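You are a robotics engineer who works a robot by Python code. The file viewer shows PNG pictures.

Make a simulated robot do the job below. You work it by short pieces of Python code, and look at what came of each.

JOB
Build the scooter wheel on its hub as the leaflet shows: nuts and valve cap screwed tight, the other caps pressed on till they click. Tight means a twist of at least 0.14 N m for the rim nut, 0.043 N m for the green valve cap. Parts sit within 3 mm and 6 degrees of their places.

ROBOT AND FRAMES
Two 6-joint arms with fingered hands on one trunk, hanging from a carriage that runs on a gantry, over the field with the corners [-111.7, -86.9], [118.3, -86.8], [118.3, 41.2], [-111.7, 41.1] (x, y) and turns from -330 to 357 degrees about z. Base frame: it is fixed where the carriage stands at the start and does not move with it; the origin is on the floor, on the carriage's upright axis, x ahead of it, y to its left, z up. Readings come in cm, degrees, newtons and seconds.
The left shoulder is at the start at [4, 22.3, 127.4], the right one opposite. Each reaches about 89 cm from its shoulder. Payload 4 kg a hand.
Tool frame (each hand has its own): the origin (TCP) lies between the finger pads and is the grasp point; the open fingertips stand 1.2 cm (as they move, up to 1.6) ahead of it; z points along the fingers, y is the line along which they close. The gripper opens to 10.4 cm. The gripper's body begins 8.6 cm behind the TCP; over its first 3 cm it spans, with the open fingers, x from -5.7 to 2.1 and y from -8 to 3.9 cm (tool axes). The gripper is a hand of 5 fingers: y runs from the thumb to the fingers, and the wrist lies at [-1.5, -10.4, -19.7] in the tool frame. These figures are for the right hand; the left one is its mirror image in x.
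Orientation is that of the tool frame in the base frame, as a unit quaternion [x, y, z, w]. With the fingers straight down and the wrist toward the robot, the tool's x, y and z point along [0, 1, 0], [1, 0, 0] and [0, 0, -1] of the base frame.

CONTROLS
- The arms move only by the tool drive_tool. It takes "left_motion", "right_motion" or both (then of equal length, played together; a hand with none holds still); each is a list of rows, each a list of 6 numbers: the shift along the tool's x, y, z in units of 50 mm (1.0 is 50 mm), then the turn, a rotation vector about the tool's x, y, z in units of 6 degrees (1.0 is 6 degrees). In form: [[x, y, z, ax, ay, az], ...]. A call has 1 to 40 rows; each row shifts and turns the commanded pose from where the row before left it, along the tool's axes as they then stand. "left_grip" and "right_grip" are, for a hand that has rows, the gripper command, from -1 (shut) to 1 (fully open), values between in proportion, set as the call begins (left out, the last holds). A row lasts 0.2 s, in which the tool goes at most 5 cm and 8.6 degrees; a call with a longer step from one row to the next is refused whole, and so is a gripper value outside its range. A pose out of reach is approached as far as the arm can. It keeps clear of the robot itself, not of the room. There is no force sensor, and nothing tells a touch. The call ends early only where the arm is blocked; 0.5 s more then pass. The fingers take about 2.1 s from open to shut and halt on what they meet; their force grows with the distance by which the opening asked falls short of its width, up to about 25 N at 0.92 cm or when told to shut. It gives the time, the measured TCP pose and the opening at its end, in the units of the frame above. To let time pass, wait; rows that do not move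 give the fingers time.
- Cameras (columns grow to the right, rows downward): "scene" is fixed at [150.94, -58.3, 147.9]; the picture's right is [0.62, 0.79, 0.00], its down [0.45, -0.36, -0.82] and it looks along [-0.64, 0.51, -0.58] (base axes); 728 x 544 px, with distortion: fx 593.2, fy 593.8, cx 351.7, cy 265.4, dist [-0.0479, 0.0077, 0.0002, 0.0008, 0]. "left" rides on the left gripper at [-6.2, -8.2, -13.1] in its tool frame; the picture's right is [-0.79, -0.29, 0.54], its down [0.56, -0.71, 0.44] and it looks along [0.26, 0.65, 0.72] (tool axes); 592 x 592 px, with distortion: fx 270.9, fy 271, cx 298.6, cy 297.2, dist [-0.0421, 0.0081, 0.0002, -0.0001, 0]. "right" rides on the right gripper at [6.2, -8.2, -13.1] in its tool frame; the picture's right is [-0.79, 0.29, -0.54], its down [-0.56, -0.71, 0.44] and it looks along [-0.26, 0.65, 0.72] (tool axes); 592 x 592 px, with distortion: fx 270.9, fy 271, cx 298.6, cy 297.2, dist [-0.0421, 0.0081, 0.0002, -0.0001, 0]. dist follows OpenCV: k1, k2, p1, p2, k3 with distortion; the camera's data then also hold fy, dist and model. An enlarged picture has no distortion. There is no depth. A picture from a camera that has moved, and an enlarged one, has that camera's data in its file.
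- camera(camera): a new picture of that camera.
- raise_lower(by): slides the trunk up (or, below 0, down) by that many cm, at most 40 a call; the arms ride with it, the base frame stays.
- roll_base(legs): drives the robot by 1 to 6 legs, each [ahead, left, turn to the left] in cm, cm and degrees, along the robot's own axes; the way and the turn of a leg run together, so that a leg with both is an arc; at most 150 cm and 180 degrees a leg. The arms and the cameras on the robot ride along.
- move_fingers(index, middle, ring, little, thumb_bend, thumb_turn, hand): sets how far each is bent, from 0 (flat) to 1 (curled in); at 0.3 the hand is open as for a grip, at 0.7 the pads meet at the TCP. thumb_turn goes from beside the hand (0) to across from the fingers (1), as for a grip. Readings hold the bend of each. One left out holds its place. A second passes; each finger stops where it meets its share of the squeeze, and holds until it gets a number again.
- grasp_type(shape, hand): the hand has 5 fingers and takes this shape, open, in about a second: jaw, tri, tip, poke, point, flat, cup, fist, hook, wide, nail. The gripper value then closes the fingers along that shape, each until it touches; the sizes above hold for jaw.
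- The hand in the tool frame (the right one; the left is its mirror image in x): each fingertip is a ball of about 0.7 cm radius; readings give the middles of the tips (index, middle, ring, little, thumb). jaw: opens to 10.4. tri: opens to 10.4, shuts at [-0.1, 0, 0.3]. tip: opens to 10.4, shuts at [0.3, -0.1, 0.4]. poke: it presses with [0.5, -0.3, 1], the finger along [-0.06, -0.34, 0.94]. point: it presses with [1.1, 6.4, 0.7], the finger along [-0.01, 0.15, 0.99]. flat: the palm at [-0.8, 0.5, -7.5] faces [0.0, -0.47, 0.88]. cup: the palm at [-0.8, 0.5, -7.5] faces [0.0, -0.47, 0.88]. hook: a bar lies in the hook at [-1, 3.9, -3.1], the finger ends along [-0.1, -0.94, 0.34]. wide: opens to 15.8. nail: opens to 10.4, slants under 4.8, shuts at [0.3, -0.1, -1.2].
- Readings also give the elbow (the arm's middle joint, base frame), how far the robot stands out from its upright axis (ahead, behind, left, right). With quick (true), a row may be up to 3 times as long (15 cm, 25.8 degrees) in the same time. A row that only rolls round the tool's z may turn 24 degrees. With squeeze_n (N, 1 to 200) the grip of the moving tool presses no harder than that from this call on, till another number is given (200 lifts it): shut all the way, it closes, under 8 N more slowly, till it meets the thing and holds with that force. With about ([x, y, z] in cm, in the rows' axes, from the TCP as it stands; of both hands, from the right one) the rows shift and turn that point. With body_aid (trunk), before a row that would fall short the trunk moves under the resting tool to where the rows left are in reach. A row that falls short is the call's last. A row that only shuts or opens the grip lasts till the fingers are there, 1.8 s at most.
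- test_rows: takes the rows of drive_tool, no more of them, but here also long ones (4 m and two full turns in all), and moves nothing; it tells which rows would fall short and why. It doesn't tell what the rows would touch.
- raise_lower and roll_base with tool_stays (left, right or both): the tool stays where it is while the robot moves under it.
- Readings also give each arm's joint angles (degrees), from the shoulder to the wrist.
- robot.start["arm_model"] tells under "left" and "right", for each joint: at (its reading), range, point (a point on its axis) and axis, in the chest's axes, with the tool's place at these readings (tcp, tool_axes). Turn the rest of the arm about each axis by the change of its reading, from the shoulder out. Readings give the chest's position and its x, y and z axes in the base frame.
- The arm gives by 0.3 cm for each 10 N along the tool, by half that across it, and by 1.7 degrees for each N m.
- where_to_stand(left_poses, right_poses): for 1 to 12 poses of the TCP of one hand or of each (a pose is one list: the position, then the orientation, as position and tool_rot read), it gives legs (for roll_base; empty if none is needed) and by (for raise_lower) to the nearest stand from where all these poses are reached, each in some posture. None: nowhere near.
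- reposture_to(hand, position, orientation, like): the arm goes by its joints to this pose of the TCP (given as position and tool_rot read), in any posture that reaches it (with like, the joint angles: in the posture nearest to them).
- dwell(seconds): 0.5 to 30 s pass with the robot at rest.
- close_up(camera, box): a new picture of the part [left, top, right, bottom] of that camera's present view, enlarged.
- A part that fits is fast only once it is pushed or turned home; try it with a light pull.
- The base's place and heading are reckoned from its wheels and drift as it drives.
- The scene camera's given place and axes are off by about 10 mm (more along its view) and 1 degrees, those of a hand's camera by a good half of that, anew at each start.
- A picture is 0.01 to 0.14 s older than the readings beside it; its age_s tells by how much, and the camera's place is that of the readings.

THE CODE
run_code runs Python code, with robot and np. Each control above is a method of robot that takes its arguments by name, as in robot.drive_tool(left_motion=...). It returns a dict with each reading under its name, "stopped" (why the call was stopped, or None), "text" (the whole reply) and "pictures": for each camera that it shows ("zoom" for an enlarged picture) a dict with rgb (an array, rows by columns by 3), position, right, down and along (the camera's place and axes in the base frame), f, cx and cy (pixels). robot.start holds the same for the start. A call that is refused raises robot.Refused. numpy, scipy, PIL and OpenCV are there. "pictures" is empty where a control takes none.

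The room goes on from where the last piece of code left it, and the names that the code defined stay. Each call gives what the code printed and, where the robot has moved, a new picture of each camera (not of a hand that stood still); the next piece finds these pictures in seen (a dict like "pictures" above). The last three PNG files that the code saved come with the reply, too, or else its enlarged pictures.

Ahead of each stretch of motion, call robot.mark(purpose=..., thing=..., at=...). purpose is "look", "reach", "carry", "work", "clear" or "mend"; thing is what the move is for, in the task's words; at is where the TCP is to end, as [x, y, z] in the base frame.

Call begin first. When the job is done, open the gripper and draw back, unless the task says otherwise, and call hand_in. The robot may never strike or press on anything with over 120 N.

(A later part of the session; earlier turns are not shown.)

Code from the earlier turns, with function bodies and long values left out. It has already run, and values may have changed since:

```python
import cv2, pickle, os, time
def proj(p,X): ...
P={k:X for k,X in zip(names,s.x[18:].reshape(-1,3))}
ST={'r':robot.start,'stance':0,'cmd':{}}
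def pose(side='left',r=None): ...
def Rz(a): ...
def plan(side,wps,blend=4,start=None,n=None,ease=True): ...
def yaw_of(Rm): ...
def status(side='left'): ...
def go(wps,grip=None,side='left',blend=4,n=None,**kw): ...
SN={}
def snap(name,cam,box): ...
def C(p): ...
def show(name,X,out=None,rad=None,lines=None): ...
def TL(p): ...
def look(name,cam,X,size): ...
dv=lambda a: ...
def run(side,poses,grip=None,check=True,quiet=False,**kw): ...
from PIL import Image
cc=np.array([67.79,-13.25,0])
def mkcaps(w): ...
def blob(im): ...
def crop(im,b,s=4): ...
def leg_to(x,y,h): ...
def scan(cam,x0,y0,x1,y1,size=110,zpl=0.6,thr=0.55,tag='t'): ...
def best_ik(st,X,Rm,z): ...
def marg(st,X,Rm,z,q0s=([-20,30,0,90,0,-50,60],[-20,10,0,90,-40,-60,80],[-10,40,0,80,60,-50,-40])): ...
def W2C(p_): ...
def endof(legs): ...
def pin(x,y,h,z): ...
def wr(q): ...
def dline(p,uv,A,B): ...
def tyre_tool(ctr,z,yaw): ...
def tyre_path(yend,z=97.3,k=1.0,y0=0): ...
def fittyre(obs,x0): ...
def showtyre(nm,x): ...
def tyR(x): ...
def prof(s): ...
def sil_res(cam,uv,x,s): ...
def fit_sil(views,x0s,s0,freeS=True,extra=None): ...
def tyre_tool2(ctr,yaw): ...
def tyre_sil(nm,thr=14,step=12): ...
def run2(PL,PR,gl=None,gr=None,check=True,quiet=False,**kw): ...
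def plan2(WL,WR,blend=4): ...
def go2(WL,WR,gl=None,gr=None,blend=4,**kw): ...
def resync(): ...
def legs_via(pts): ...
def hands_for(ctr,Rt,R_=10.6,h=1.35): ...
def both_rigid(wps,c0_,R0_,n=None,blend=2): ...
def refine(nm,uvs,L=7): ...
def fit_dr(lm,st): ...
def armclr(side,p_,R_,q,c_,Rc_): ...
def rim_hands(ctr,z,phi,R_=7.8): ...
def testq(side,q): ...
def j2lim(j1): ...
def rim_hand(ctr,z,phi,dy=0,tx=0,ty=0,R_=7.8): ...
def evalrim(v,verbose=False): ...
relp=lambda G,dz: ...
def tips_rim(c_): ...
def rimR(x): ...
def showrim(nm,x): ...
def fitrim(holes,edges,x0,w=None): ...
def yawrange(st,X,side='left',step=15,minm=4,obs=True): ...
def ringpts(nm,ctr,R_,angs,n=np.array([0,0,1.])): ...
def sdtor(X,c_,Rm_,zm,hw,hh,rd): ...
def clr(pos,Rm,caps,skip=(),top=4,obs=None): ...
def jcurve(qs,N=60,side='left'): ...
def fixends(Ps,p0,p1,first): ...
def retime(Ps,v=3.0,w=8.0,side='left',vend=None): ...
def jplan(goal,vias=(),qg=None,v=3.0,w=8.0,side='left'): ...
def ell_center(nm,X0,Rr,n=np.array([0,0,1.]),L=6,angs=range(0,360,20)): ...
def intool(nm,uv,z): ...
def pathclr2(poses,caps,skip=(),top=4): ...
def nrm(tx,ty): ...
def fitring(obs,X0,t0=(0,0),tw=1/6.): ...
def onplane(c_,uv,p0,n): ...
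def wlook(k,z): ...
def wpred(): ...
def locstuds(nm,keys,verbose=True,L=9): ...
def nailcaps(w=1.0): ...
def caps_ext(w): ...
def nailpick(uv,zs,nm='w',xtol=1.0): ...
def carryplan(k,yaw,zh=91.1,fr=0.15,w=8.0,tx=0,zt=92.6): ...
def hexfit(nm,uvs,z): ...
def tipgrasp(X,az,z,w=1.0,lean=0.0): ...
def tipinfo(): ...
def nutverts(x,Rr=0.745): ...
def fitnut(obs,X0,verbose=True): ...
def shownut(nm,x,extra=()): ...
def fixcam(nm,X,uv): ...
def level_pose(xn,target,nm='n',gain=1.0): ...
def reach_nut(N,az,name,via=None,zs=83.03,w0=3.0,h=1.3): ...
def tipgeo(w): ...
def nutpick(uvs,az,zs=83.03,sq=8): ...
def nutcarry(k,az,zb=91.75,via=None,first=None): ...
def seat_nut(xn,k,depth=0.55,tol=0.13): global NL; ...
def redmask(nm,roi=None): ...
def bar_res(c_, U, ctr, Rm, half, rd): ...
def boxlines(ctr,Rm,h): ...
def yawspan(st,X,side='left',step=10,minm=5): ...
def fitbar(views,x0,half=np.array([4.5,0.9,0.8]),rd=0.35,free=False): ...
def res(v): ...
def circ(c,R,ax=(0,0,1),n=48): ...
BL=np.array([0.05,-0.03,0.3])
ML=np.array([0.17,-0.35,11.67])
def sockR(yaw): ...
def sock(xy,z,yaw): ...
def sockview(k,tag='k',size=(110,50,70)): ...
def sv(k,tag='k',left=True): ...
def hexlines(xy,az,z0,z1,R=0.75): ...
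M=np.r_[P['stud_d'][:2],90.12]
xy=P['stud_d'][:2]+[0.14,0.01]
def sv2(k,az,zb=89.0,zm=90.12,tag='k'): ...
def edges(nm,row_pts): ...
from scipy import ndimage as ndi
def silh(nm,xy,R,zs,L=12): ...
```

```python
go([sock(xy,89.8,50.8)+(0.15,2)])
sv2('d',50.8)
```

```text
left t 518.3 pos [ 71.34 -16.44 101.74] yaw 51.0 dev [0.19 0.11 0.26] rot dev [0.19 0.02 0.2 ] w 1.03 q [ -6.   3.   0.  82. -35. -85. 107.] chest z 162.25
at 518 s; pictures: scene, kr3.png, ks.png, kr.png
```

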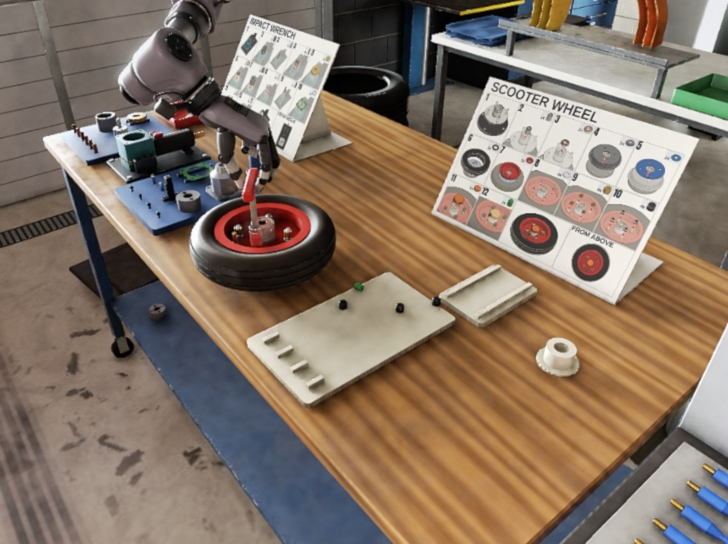

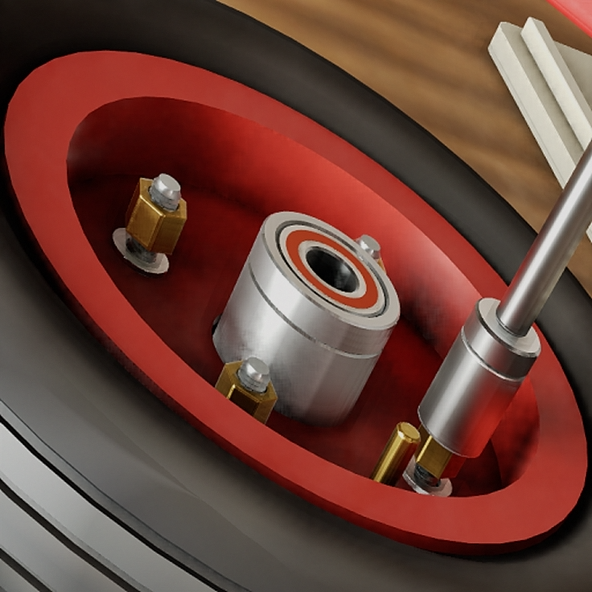

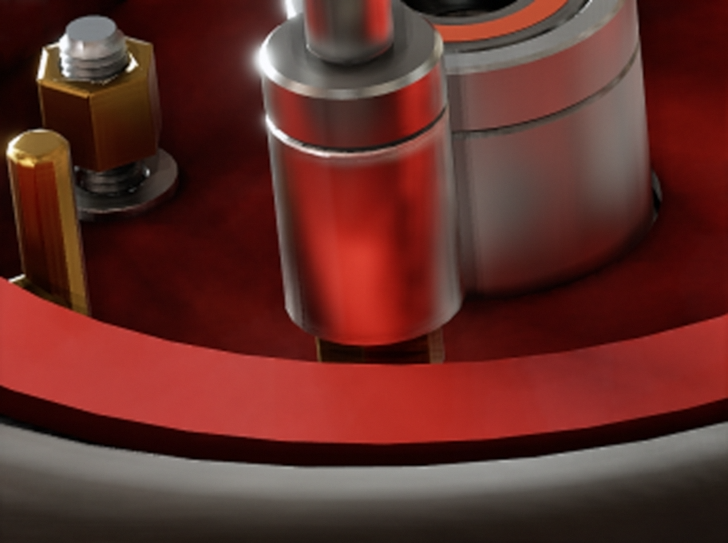

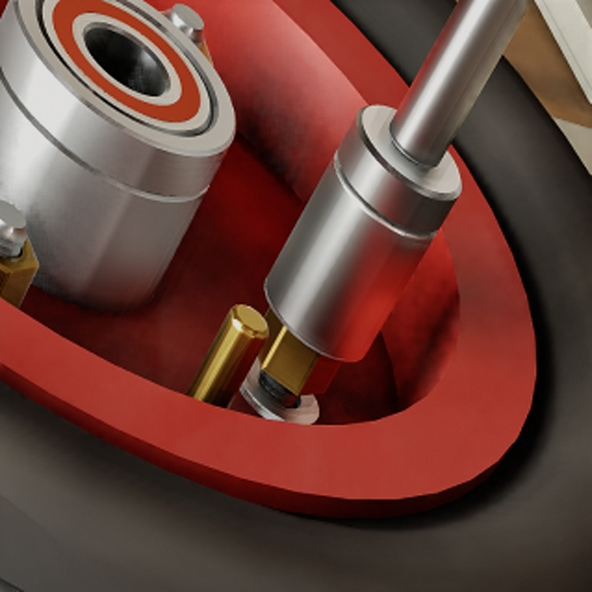

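```python
xy=P['stud_d'][:2]+[0.07,0.0]
go([sock(xy,89.87,46)+(0.15,2.5),sock(xy,89.87,14)+(0.15,2.5)],blend=0.3)
sv2('d',50.8)
```

```text
left t 521.9 pos [ 71.19 -16.51 101.89] yaw 14.1 dev [0.13 0.08 0.34] rot dev [-0.14 -0.21  0.06] w 1.09 q [-18.   7.   0.  92. -32. -61.  80.] chest z 162.24
at 522 s; pictures: scene, left, kr3.png, ks.png, kr.png
```

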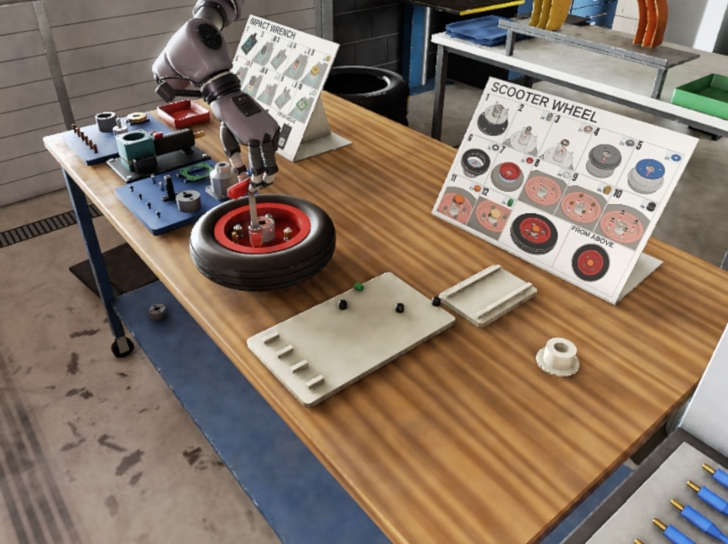

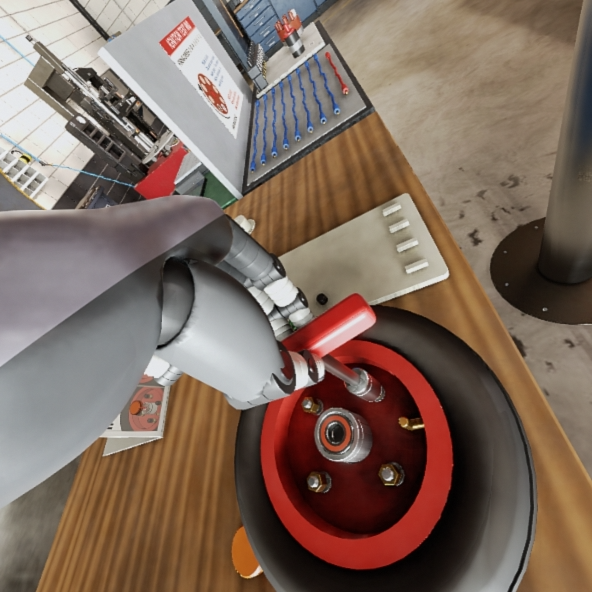

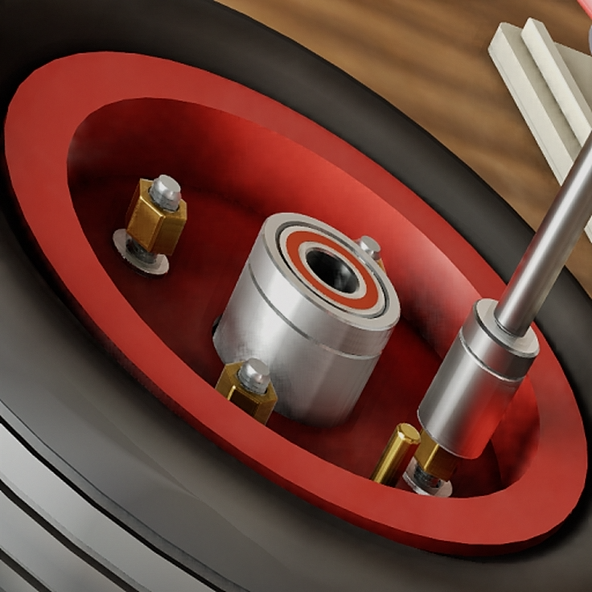

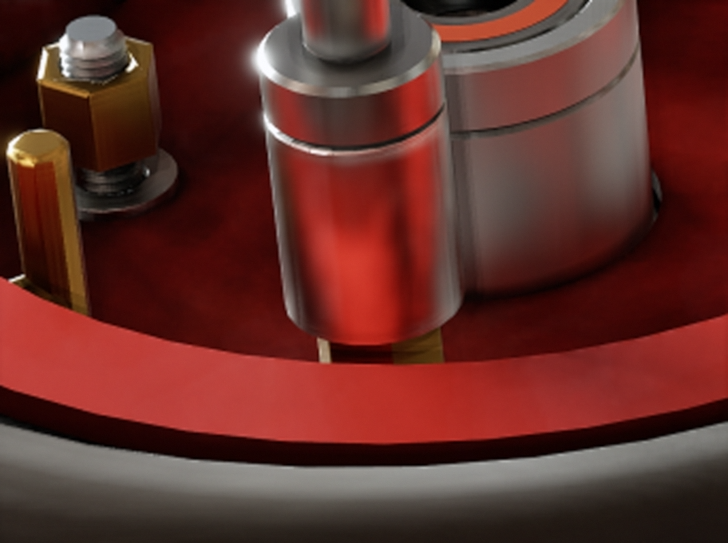

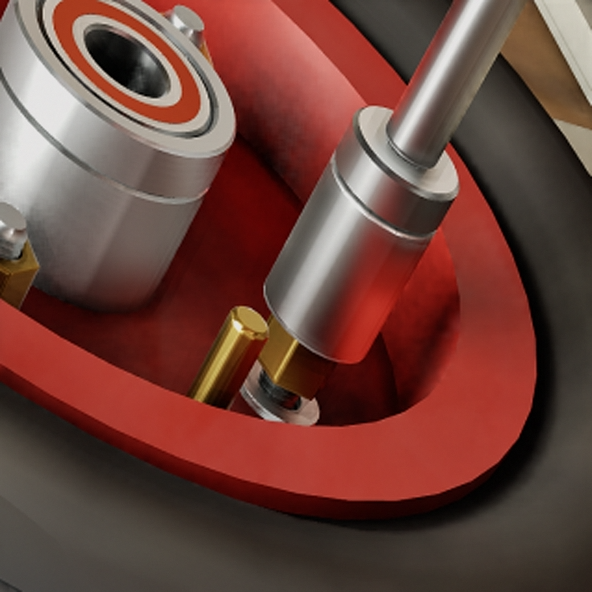

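```python
robot.mark(purpose='work',thing='screw rim nut down with T-handle',at=[71.0,-16.5,101.4])
def stroke(xy,y0,y1,z0,z1,step=7.5,**kw):
    n=int(np.ceil(abs(y1-y0)/step))+1; w=np.ones(n); w[0]=w[-1]=0.5; t=np.cumsum(w)/w.sum()
    return run('left',[sock(xy,z0+(z1-z0)*s,y0+(y1-y0)*s) for s in t],**kw)
xy=P['stud_d'][:2]+[0.03,0.0]
stroke(xy,14,-166,89.87,89.75)
sv2('d',50.8)
```

```text
cmd resync [0.05 0.13 0.13] [-0.01  0.04 -0.07]
left t 527.2 pos [ 71.03 -16.38 101.55] yaw -166.0 dev [ 0.03 -0.   -0.01] rot dev [-0.41  0.01  0.05] w 1.09 q [   8.   28.    0.   69.   59. -103. -126.] chest z 162.24
at 527 s; pictures: scene, left, kr3.png, ks.png, kr.png
```

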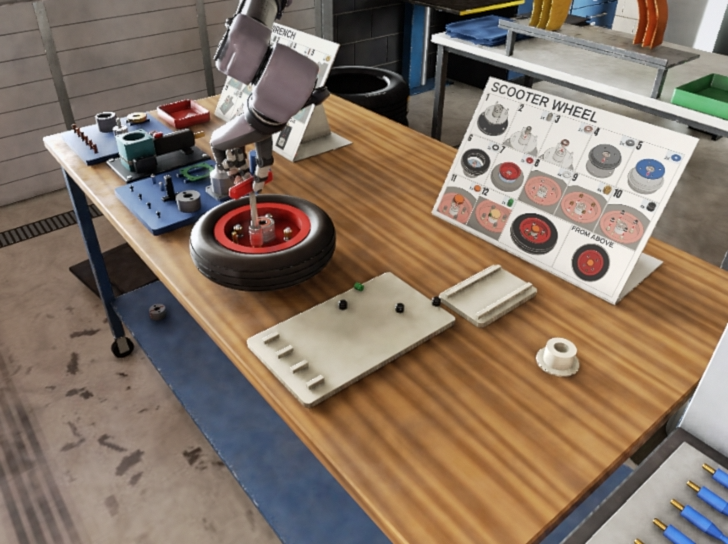

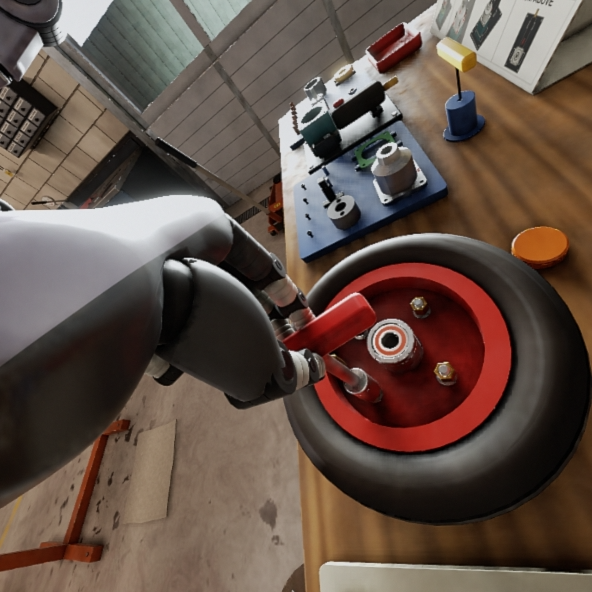

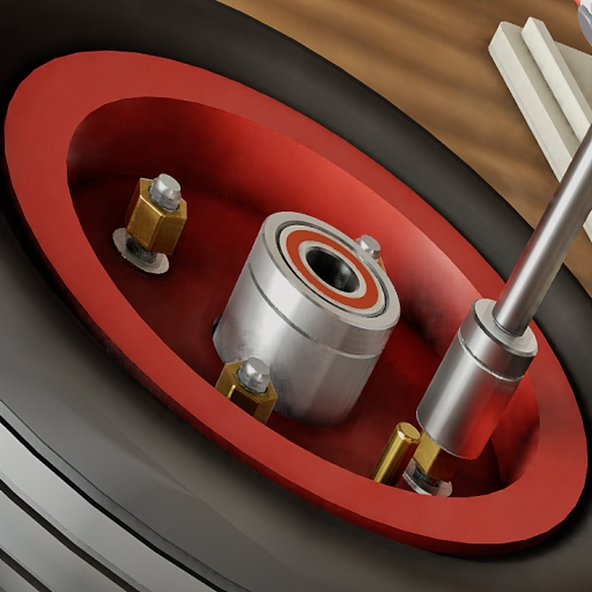

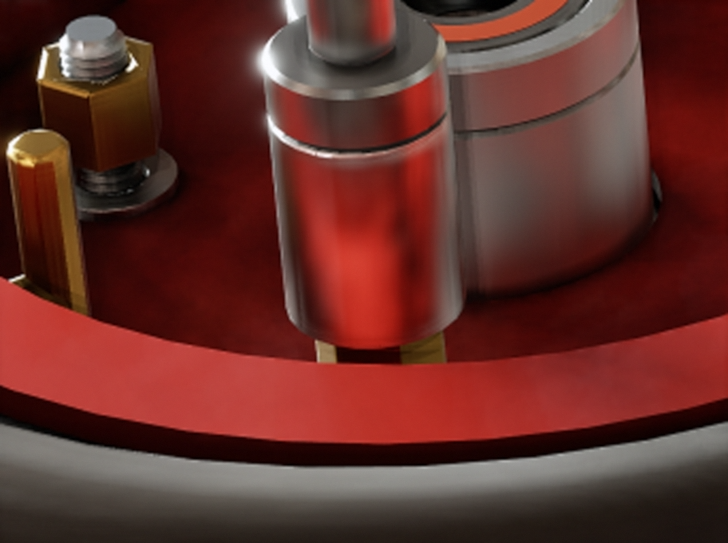

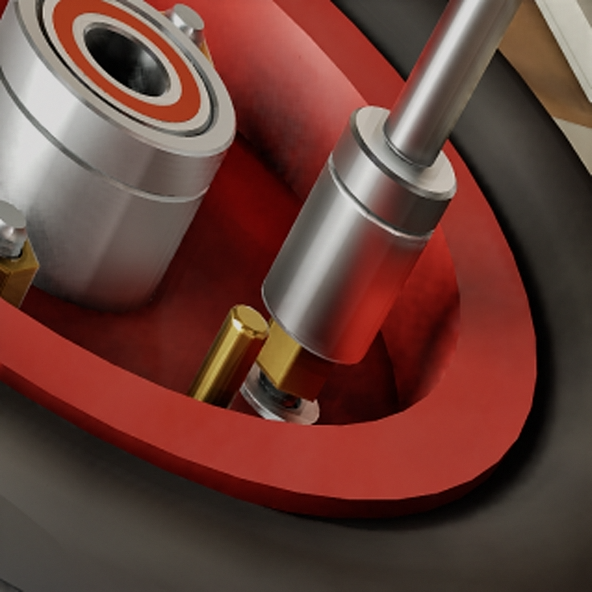

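```python
def back(xy,y1,zl=91.1,z1=90.35,step=20.):
    """lift, roll back about the tool's z, come down over the nut"""
    c=ST['cmd']['left']; y0=ST['yaw']
    ps=plan('left',[sock(xy,zl,y0)+(0.8,4)]); last=ps[-1]
    n=int(np.ceil((y1-y0)/step))+1; w=np.ones(n); w[0]=w[-1]=0.5; t=np.cumsum(w)/w.sum()
    ps+=[(last[0],last[1]@Rz(-(y1-y0)*s)) for s in t]
    ps+=plan('left',[sock(xy,zl-0.1,y1)+(0.5,2),sock(xy,z1,y1)+(0.3,2)],blend=0.3,start=ps[-1])
    ST['yaw']=y1
    return ps
ST['yaw']=-166
xy=P['stud_d'][:2]+[0.08,0.0]
ps=back(xy,50); print(len(ps),[round(yaw_of(p[1])) for p in ps]); print(np.round([p[0]+p[1]@ML for p in ps],2))
run('left',ps)
sv2('d',50.8)
silh('ks',P['stud_d'],1.02,np.arange(90.5,91.2,0.1)); silh('kr',P['stud_d'],1.02,np.arange(90.5,91.2,0.1))
```

```text
19 [-166, -166, -156, -137, -117, -97, -78, -58, -38, -19, 1, 21, 40, 50, 50, 50, 50, 50, 50]
[[ 71.03 -16.48  90.49]
 [ 71.04 -16.55  91.1 ]
 [ 71.05 -16.48  91.1 ]
 [ 71.03 -16.35  91.1 ]
 [ 70.97 -16.23  91.1 ]
 [ 70.87 -16.14  91.11]
 [ 70.75 -16.09  91.11]
 [ 70.62 -16.08  91.11]
 [ 70.49 -16.11  91.12]
 [ 70.38 -16.19  91.12]
 [ 70.31 -16.3   91.12]
 [ 70.27 -16.43  91.12]
 [ 70.28 -16.56  91.12]
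 [ 70.31 -16.62  91.12]
 [ 70.5  -16.6   91.09]
 [ 70.88 -16.56  91.02]
 [ 71.04 -16.55  90.73]
 [ 71.04 -16.55  90.48]
 [ 71.04 -16.55  90.35]]
left t 531.4 pos [ 71.08 -16.69 101.98] yaw 49.8 dev [-0.01 -0.13 -0.05] rot dev [ 0.02 -0.15 -0.24] w 1.07 q [ -7.   3.   0.  84. -35. -84. 106.] chest z 162.24
ks u [0.46 0.89 0.  ] edges -0.915 1.110 centre 0.098 half 1.012
kr u [ 0.75 -0.66  0.  ] edges -0.755 1.290 centre 0.268 half 1.022
at 531 s; pictures: scene, left, kr3.png, ks.png, kr.png
```

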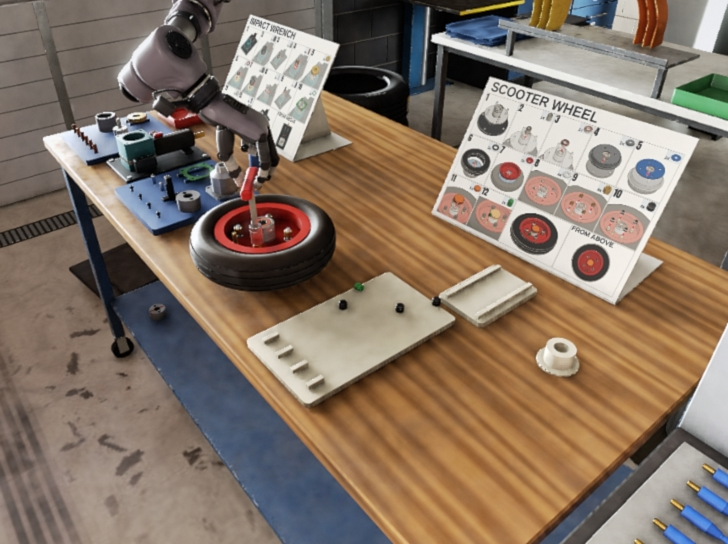

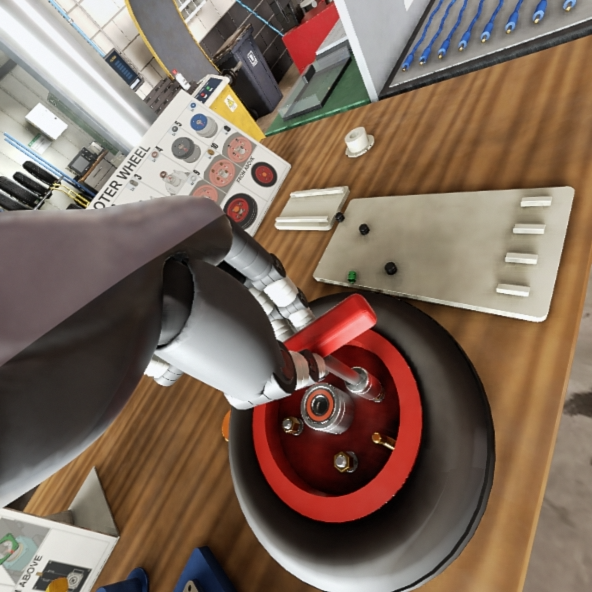

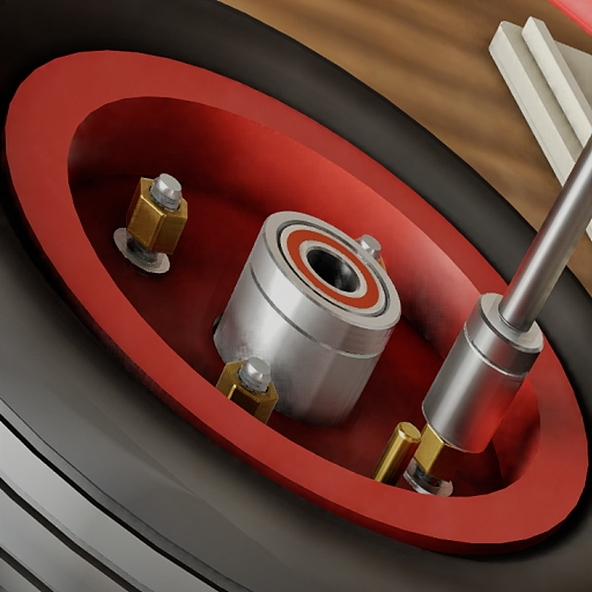

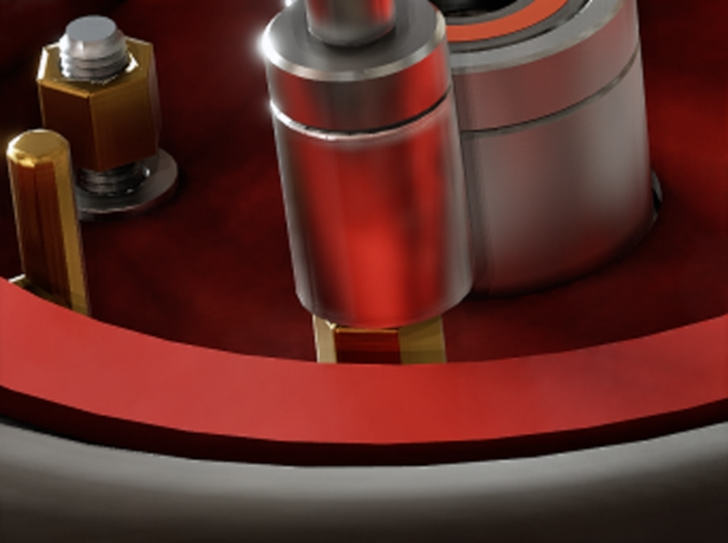

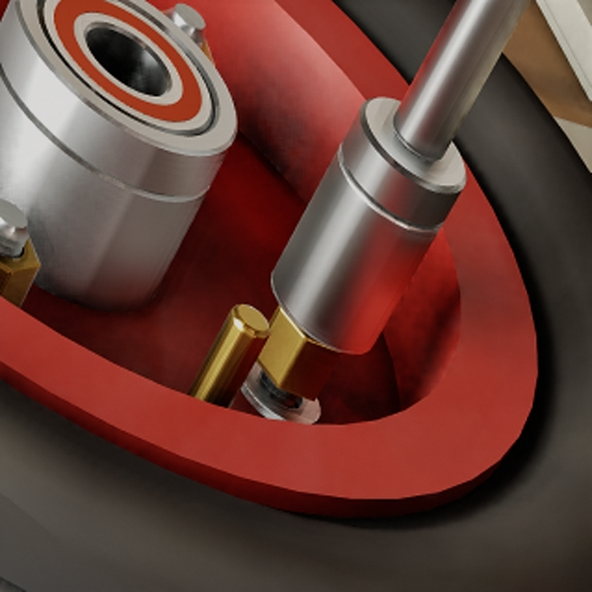

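```python
locstuds('kr3',['stud_a','stud_b','valve'],L=12)
silh('kr',P['stud_d'],1.02,np.arange(90.5,91.2,0.1)); silh('kr',P['stud_d'],0.72,np.arange(89.75,89.95,0.05))
xy=xy+[-0.09,-0.05]
go([sock(xy,90.25,50)+(0.15,2),sock(xy,89.7,50)+(0.15,2)],blend=0.1)
sv2('d',50.8)
```

```text
stud_a [0.29 0.   0.  ] 1.1 [258.4 365.4]
stud_b [ 0.19 -0.07  0.  ] 4.0 [167.5 184.2]
valve [0.28 0.04 0.  ] 1.4 [408.6 430. ]
loc [-0.06  0.02 -0.02  0.03  0.12  0.11] res px [-1.5 -0.1  1.3 -1.  -0.3  1.1]
kr u [ 0.75 -0.66  0.  ] edges -0.955 1.095 centre 0.070 half 1.025
kr u [ 0.75 -0.66  0.  ] edges -0.605 0.555 centre -0.025 half 0.580
left t 532.8 pos [ 71.09 -16.59 101.33] yaw 49.8 dev [ 0.09  0.02 -0.05] rot dev [ 0.02 -0.15 -0.24] w 1.07 q [ -7.   3.   0.  82. -35. -83. 106.] chest z 162.24
at 533 s; pictures: scene, left, kr3.png, ks.png, kr.png
```

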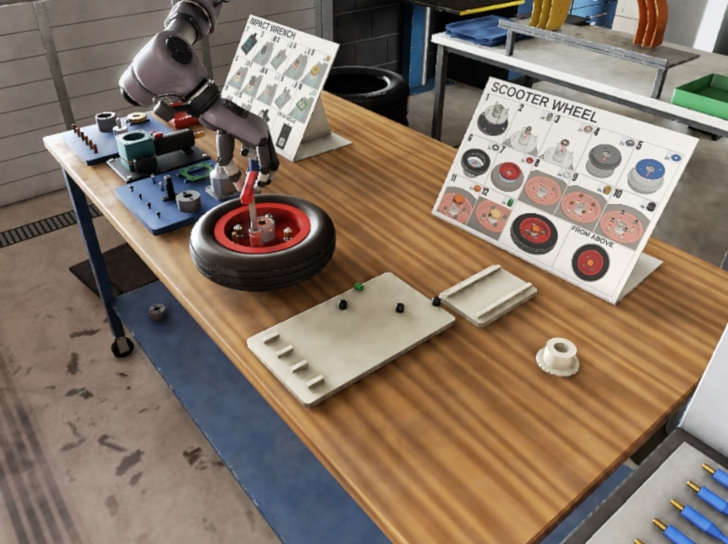

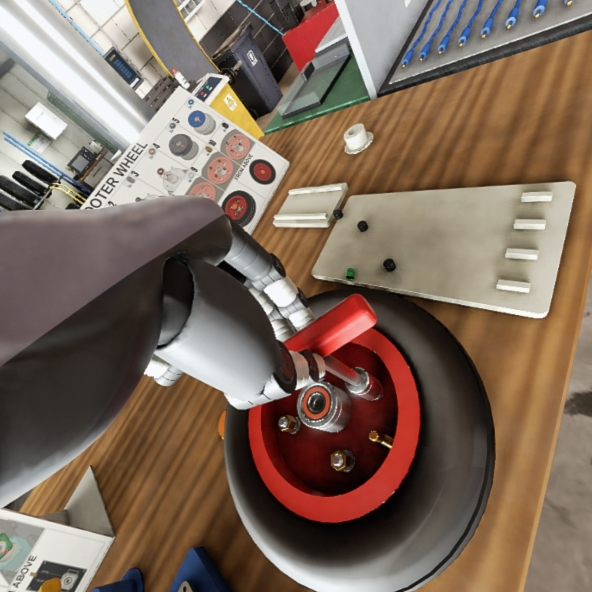

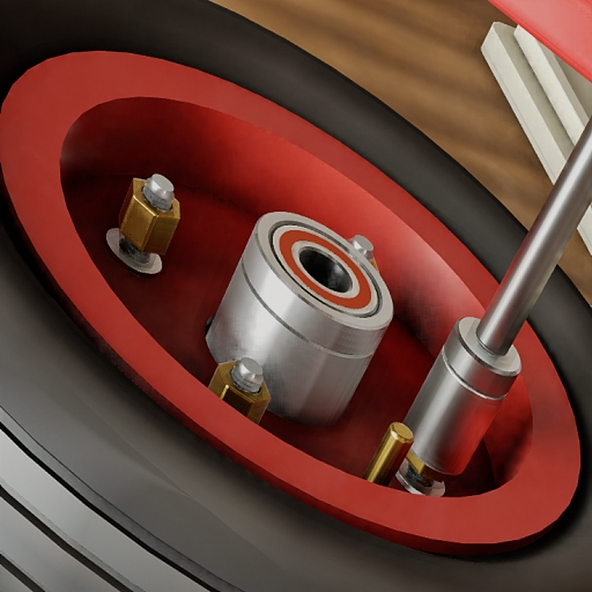

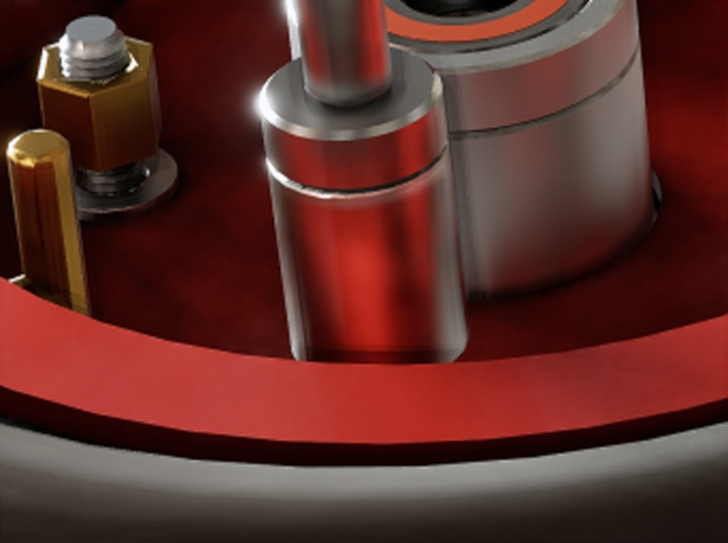

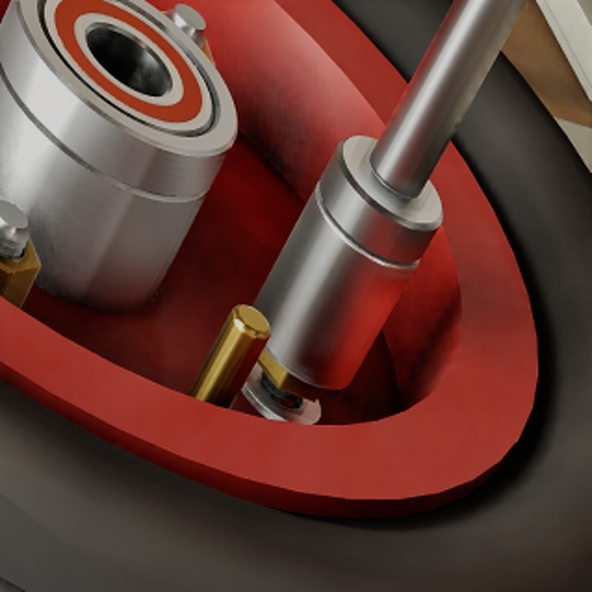

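```python
look('b0','left',pose('left')[0]+[0,0,-2],200)
OFF={'d':{50:xy-P['stud_d'][:2]}}
xs=P['stud_d'][:2]+[0.02,-0.02]
ps=plan('left',[sock(xy,89.35,50)+(0.3,2)])
def strokeps(xy0,xy1,y0,y1,z0,z1,step=8.2):
    n=int(np.ceil(abs(y1-y0)/step))+1; w=np.ones(n); w[0]=w[-1]=0.5; t=np.cumsum(w)/w.sum(); ST['yaw']=y1
    return [sock(xy0+(xy1-xy0)*min(1,3*s),z0+(z1-z0)*s,y0+(y1-y0)*s) for s in t]
ps+=strokeps(xy,xs,50,-151,89.35,89.28)
run('left',ps)
look('b1','left',pose('left')[0]+[0,0,-2],200)
look('kr','right',P['stud_d']+[0,0,-1.2],44)
```

```text
left t 538.9 pos [ 70.83 -16.3  101.07] yaw -151.2 dev [-0.11  0.23  0.11] rot dev [-0.25 -0.08 -0.18] w 1.07 q [   4.   30.    0.   71.   67.  -94. -114.] chest z 162.24
at 539 s; pictures: scene, left, b0.png, b1.png, kr.png
```

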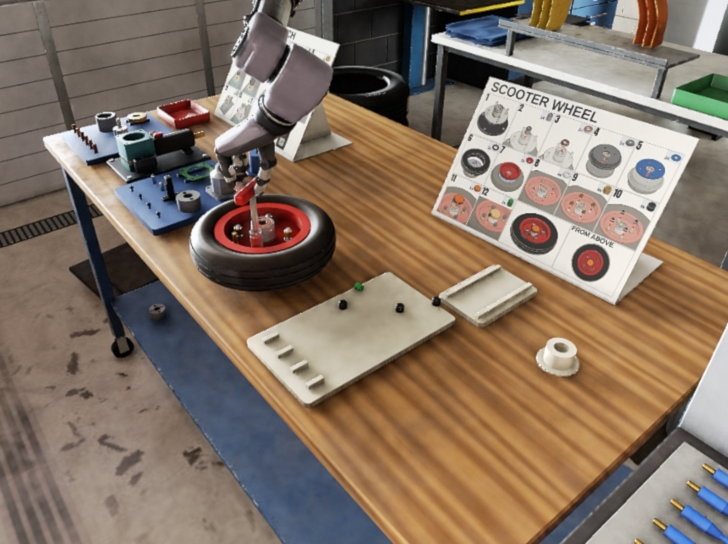

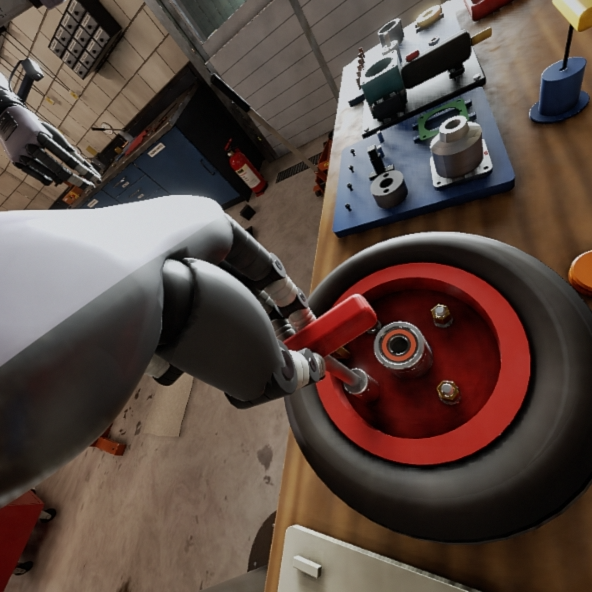

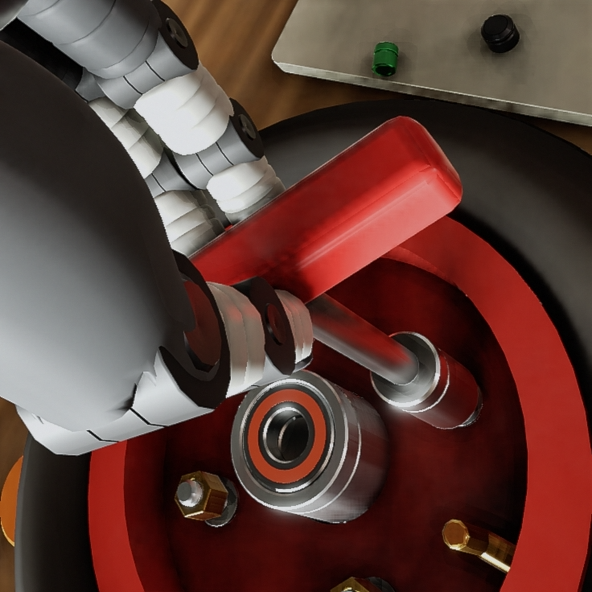

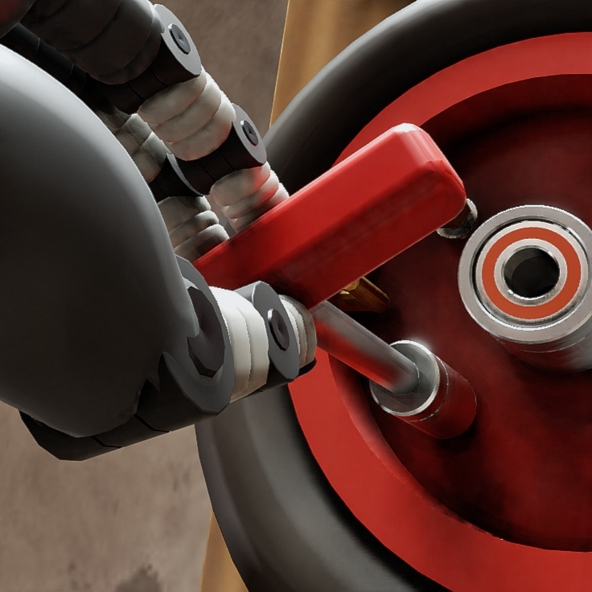

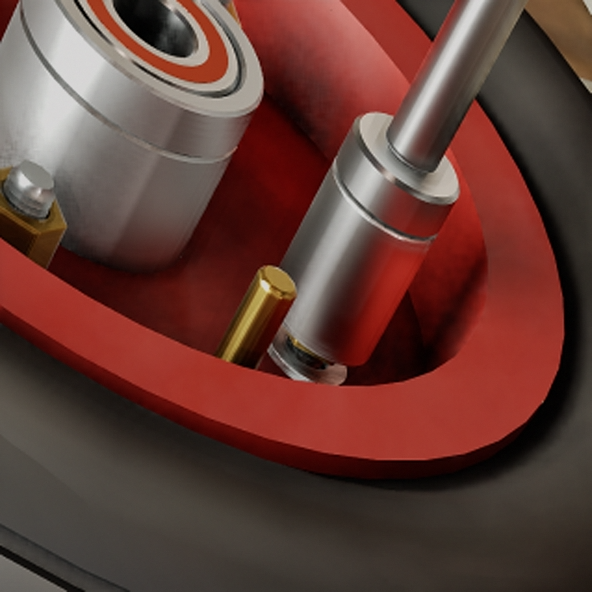

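```python
xy=P['stud_d'][:2]+[0.0,-0.03]
run('left',back(xy,95,z1=90.3))
sv2('d',50.8)
locstuds('kr3',['stud_a','stud_b','valve'],L=12,verbose=False)
silh('ks',P['stud_d'],1.02,np.arange(90.5,91.2,0.1)); silh('kr',P['stud_d'],1.02,np.arange(90.5,91.2,0.1))
show('kr',[],out='kr_s',lines=hexlines(P['stud_d'],5,88.85,89.95))
show('ks',[],out='ks_s',lines=hexlines(P['stud_d'],5,88.85,89.95))
```

```text
left t 543.8 pos [ 70.99 -16.43 101.96] yaw 95.0 dev [-0.02  0.12 -0.02] rot dev [-0.16  0.3   0.05] w 1.07 q [   7.    6.    0.   71.  -18. -108.  141.] chest z 162.24
loc [-0.06  0.01 -0.02  0.04  0.12  0.11] res px [-2.  -0.1  1.2 -1.3 -0.   1.6]
ks u [0.46 0.89 0.  ] edges -1.035 0.975 centre -0.030 half 1.005
kr u [ 0.75 -0.66  0.  ] edges -1.075 0.980 centre -0.047 half 1.027
at 544 s; pictures: scene, left, kr.png, kr_s.png, ks_s.png
```

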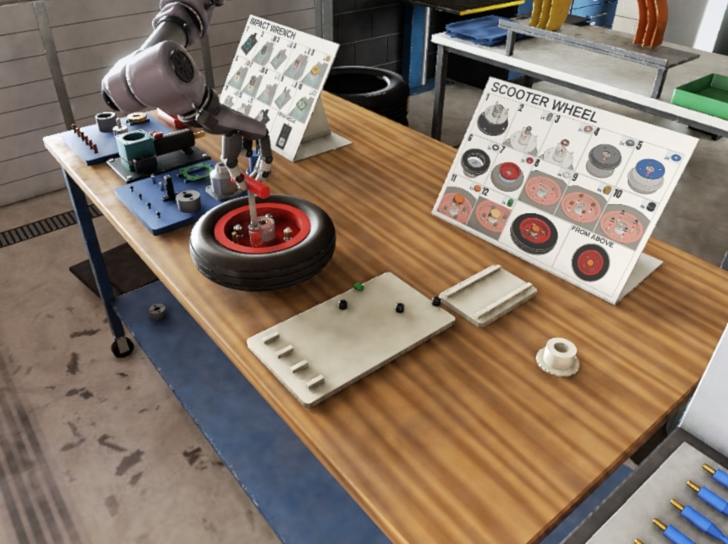

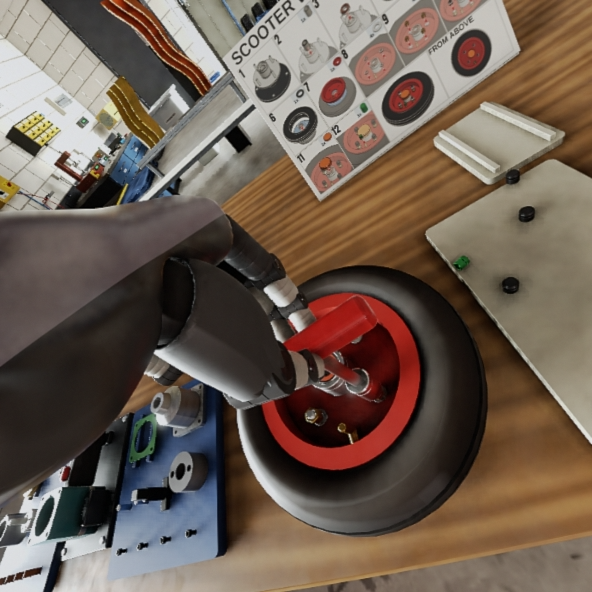

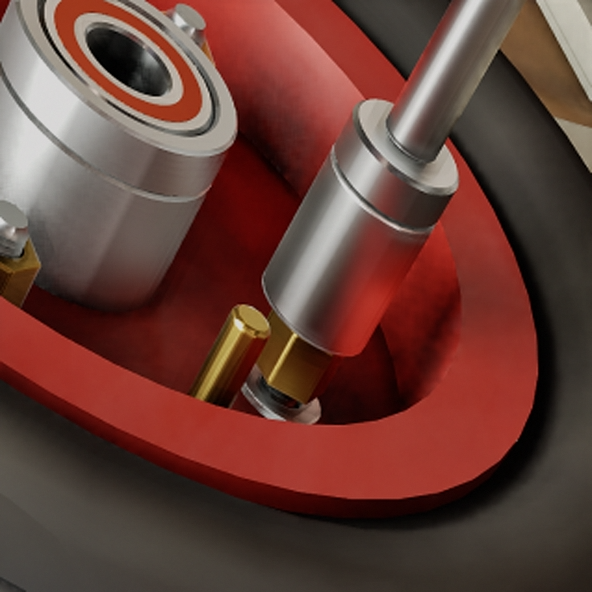

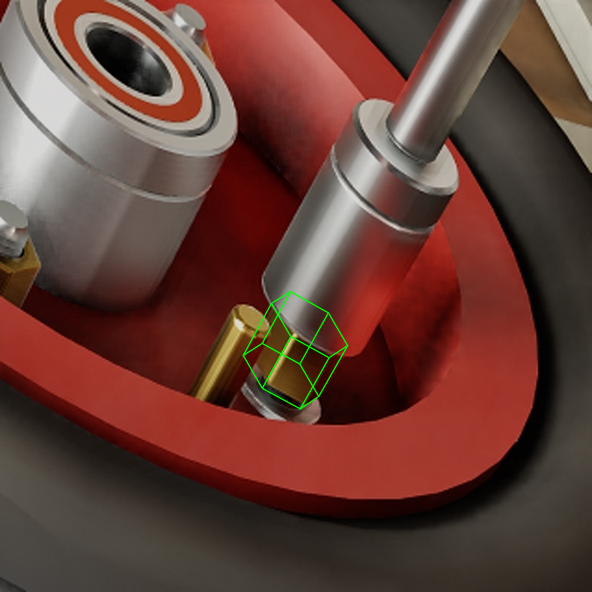

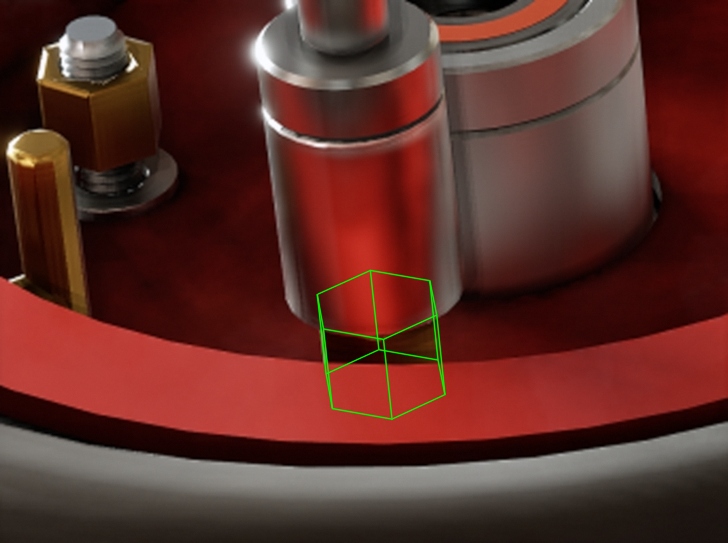

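```python
BOX=[230,250,430,450]
snap('b2','left',BOX)
def toolcam(nm):
    """camera data in the tool frame"""
    c=C(SN[nm]); p_,Rm=TL(nm); q=dict(c); q['position']=Rm.T@(c['position']-p_)
    for k in ('right','down','along'): q[k]=Rm.T@c[k]
    return q
def showtool(nm,B=None,M=None,tw=0,out=None):
    B=BL if B is None else B; M=ML if M is None else M
    c=toolcam(nm); a=(M-B)/np.linalg.norm(M-B); x=Rz(tw)@np.array([1.,0,0]); x-=a*(x@a); x/=np.linalg.norm(x); y=np.cross(a,x)
    im=SN[nm]['rgb'].copy(); L=[circ(M,1.02,a),circ(M-3.3*a,1.02,a)]
    for sy in (-1,1):
        for sz in (-1,1): L.append(np.array([B+y*sy*.75+a*sz*.75+x*t for t in (-4.4,4.4)]))
    L.append(np.array([B+x*4.4+y*sy*.75+a*sz*.75 for sy,sz in [(-1,-1),(-1,1),(1,1),(1,-1),(-1,-1)]]))
    L.append(np.array([B-x*4.4+y*sy*.75+a*sz*.75 for sy,sz in [(-1,-1),(-1,1),(1,1),(1,-1),(-1,-1)]]))
    for l in L: cv2.polylines(im,[np.round(proj(c,l)*16).astype(np.int32)],False,(0,255,0),1,cv2.LINE_AA,4)
    Image.fromarray(im).save((out or nm+'o')+'.png')
for n in ['b0','b1','b2']: showtool(n)
```

```text
at 544 s; pictures: b0o.png, b1o.png, b2o.png
```

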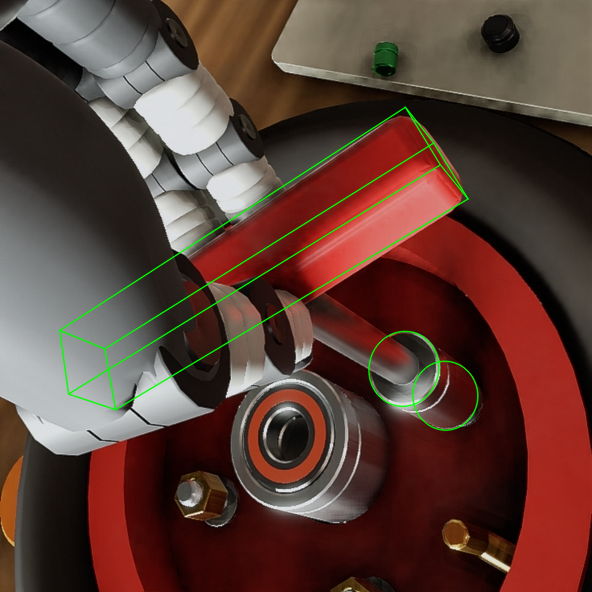

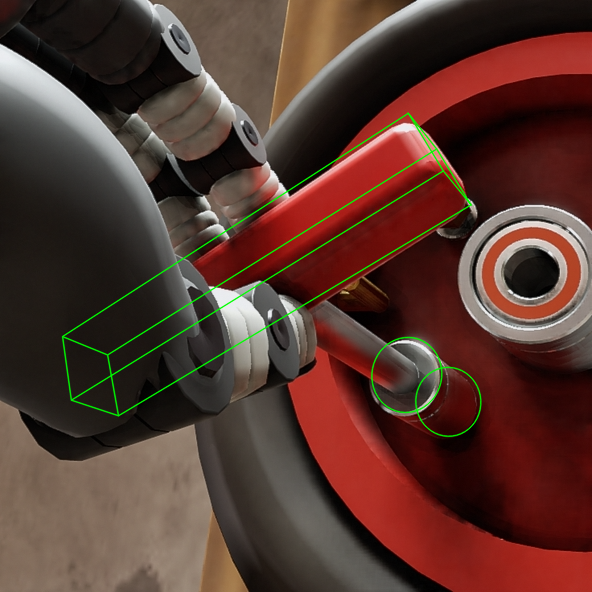

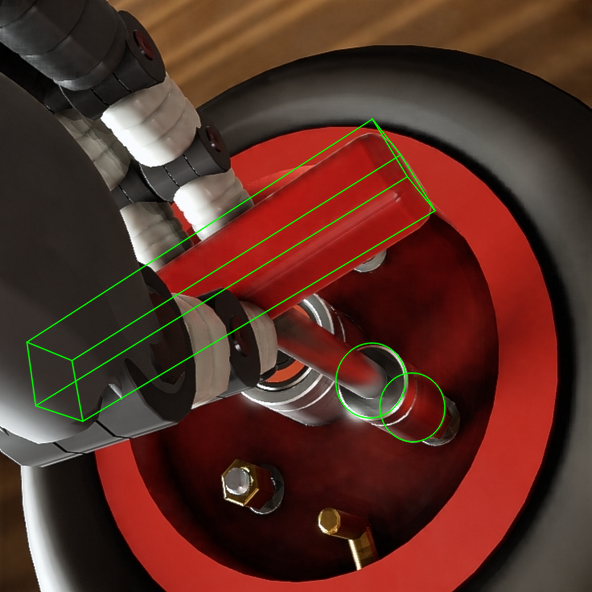

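```python
ML=np.array([0.17,-0.33,11.78]); BL=np.array([0.05,-0.01,0.39])
TURN={'d':404,'a':0,'b':0,'c':0}
def ztop(k): return 90.11-0.125*TURN[k]/360
def engage(k,xy,yaw,depth=0.4):
    go([sock(xy,ztop(k)-depth,yaw)+(0.2,2)],quiet=True)
    dz=pose('left')[0][2]-ST['cmd']['left'][0][2]; print('engage dz %.2f'%dz); ST['yaw']=yaw
    return dz<0.14
def drive(k,xy,y1,b=6,deep=0.72):
    y0=ST['yaw']; z0=ztop(k)-deep; ps=plan('left',[sock(xy,z0,y0)+(0.4,2)])
    dt=(y0-y1-b); ps+=strokeps(xy,P['stud_'+k][:2]+[0.02,-0.02],y0,y1,z0,z0-0.125*dt/360)
    run('left',ps); TURN[k]+=dt; print(k,'turned',TURN[k])
xy=P['stud_d'][:2]+[0.03,-0.01]
if engage('d',xy,95):
    drive('d',xy,-151)
    snap('b1','left',BOX); showtool('b1')
    run('left',back(xy,95,z1=ztop('d')+0.25))
    snap('b2','left',BOX); showtool('b2')
    look('kr3','right',np.r_[cc[:2],90.5],70); locstuds('kr3',['stud_a','stud_b','valve'],L=12,verbose=False)
    look('ks','scene',P['stud_d']+[0,0,-0.3],40); look('kr','right',P['stud_d']+[0,0,-0.3],44)
    silh('ks',P['stud_d'],1.02,np.arange(90.5,91.2,0.1)); silh('kr',P['stud_d'],1.02,np.arange(90.5,91.2,0.1))
    showtool('b2')
```

```text
engage dz 0.50
at 545 s; pictures: scene
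```

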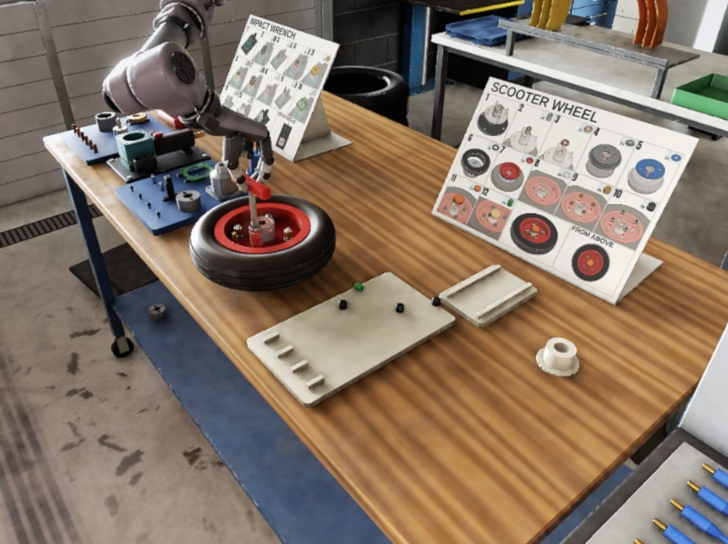

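```python
status()
look('kr3','right',np.r_[cc[:2],90.5],70); locstuds('kr3',['stud_a','stud_b','valve'],L=12,verbose=False)
look('ks','scene',P['stud_d']+[0,0,-0.3],40); look('kr','right',P['stud_d']+[0,0,-0.3],44)
silh('ks',P['stud_d'],1.02,np.arange(90.3,91.0,0.1)); silh('kr',P['stud_d'],1.02,np.arange(90.3,91.0,0.1))
snap('b2','left',BOX); showtool('b2',out='b2')
```

```text
left t 545.1 pos [ 71.38 -16.31 101.86] yaw 94.9 dev [0.34 0.24 0.5 ] rot dev [-0.15  0.07 -0.07] w 1.09 q [   7.    6.    0.   70.  -18. -107.  141.] chest z 162.25
loc [-0.05  0.01 -0.02  0.01  0.09  0.13] res px [-0.4  0.6  0.2 -1.1 -0.2  0.5]
ks u [0.46 0.89 0.  ] edges -1.030 0.975 centre -0.027 half 1.002
kr u [ 0.75 -0.66  0.  ] edges -1.075 0.980 centre -0.047 half 1.027
at 545 s; pictures: ks.png, kr.png, b2.png
```

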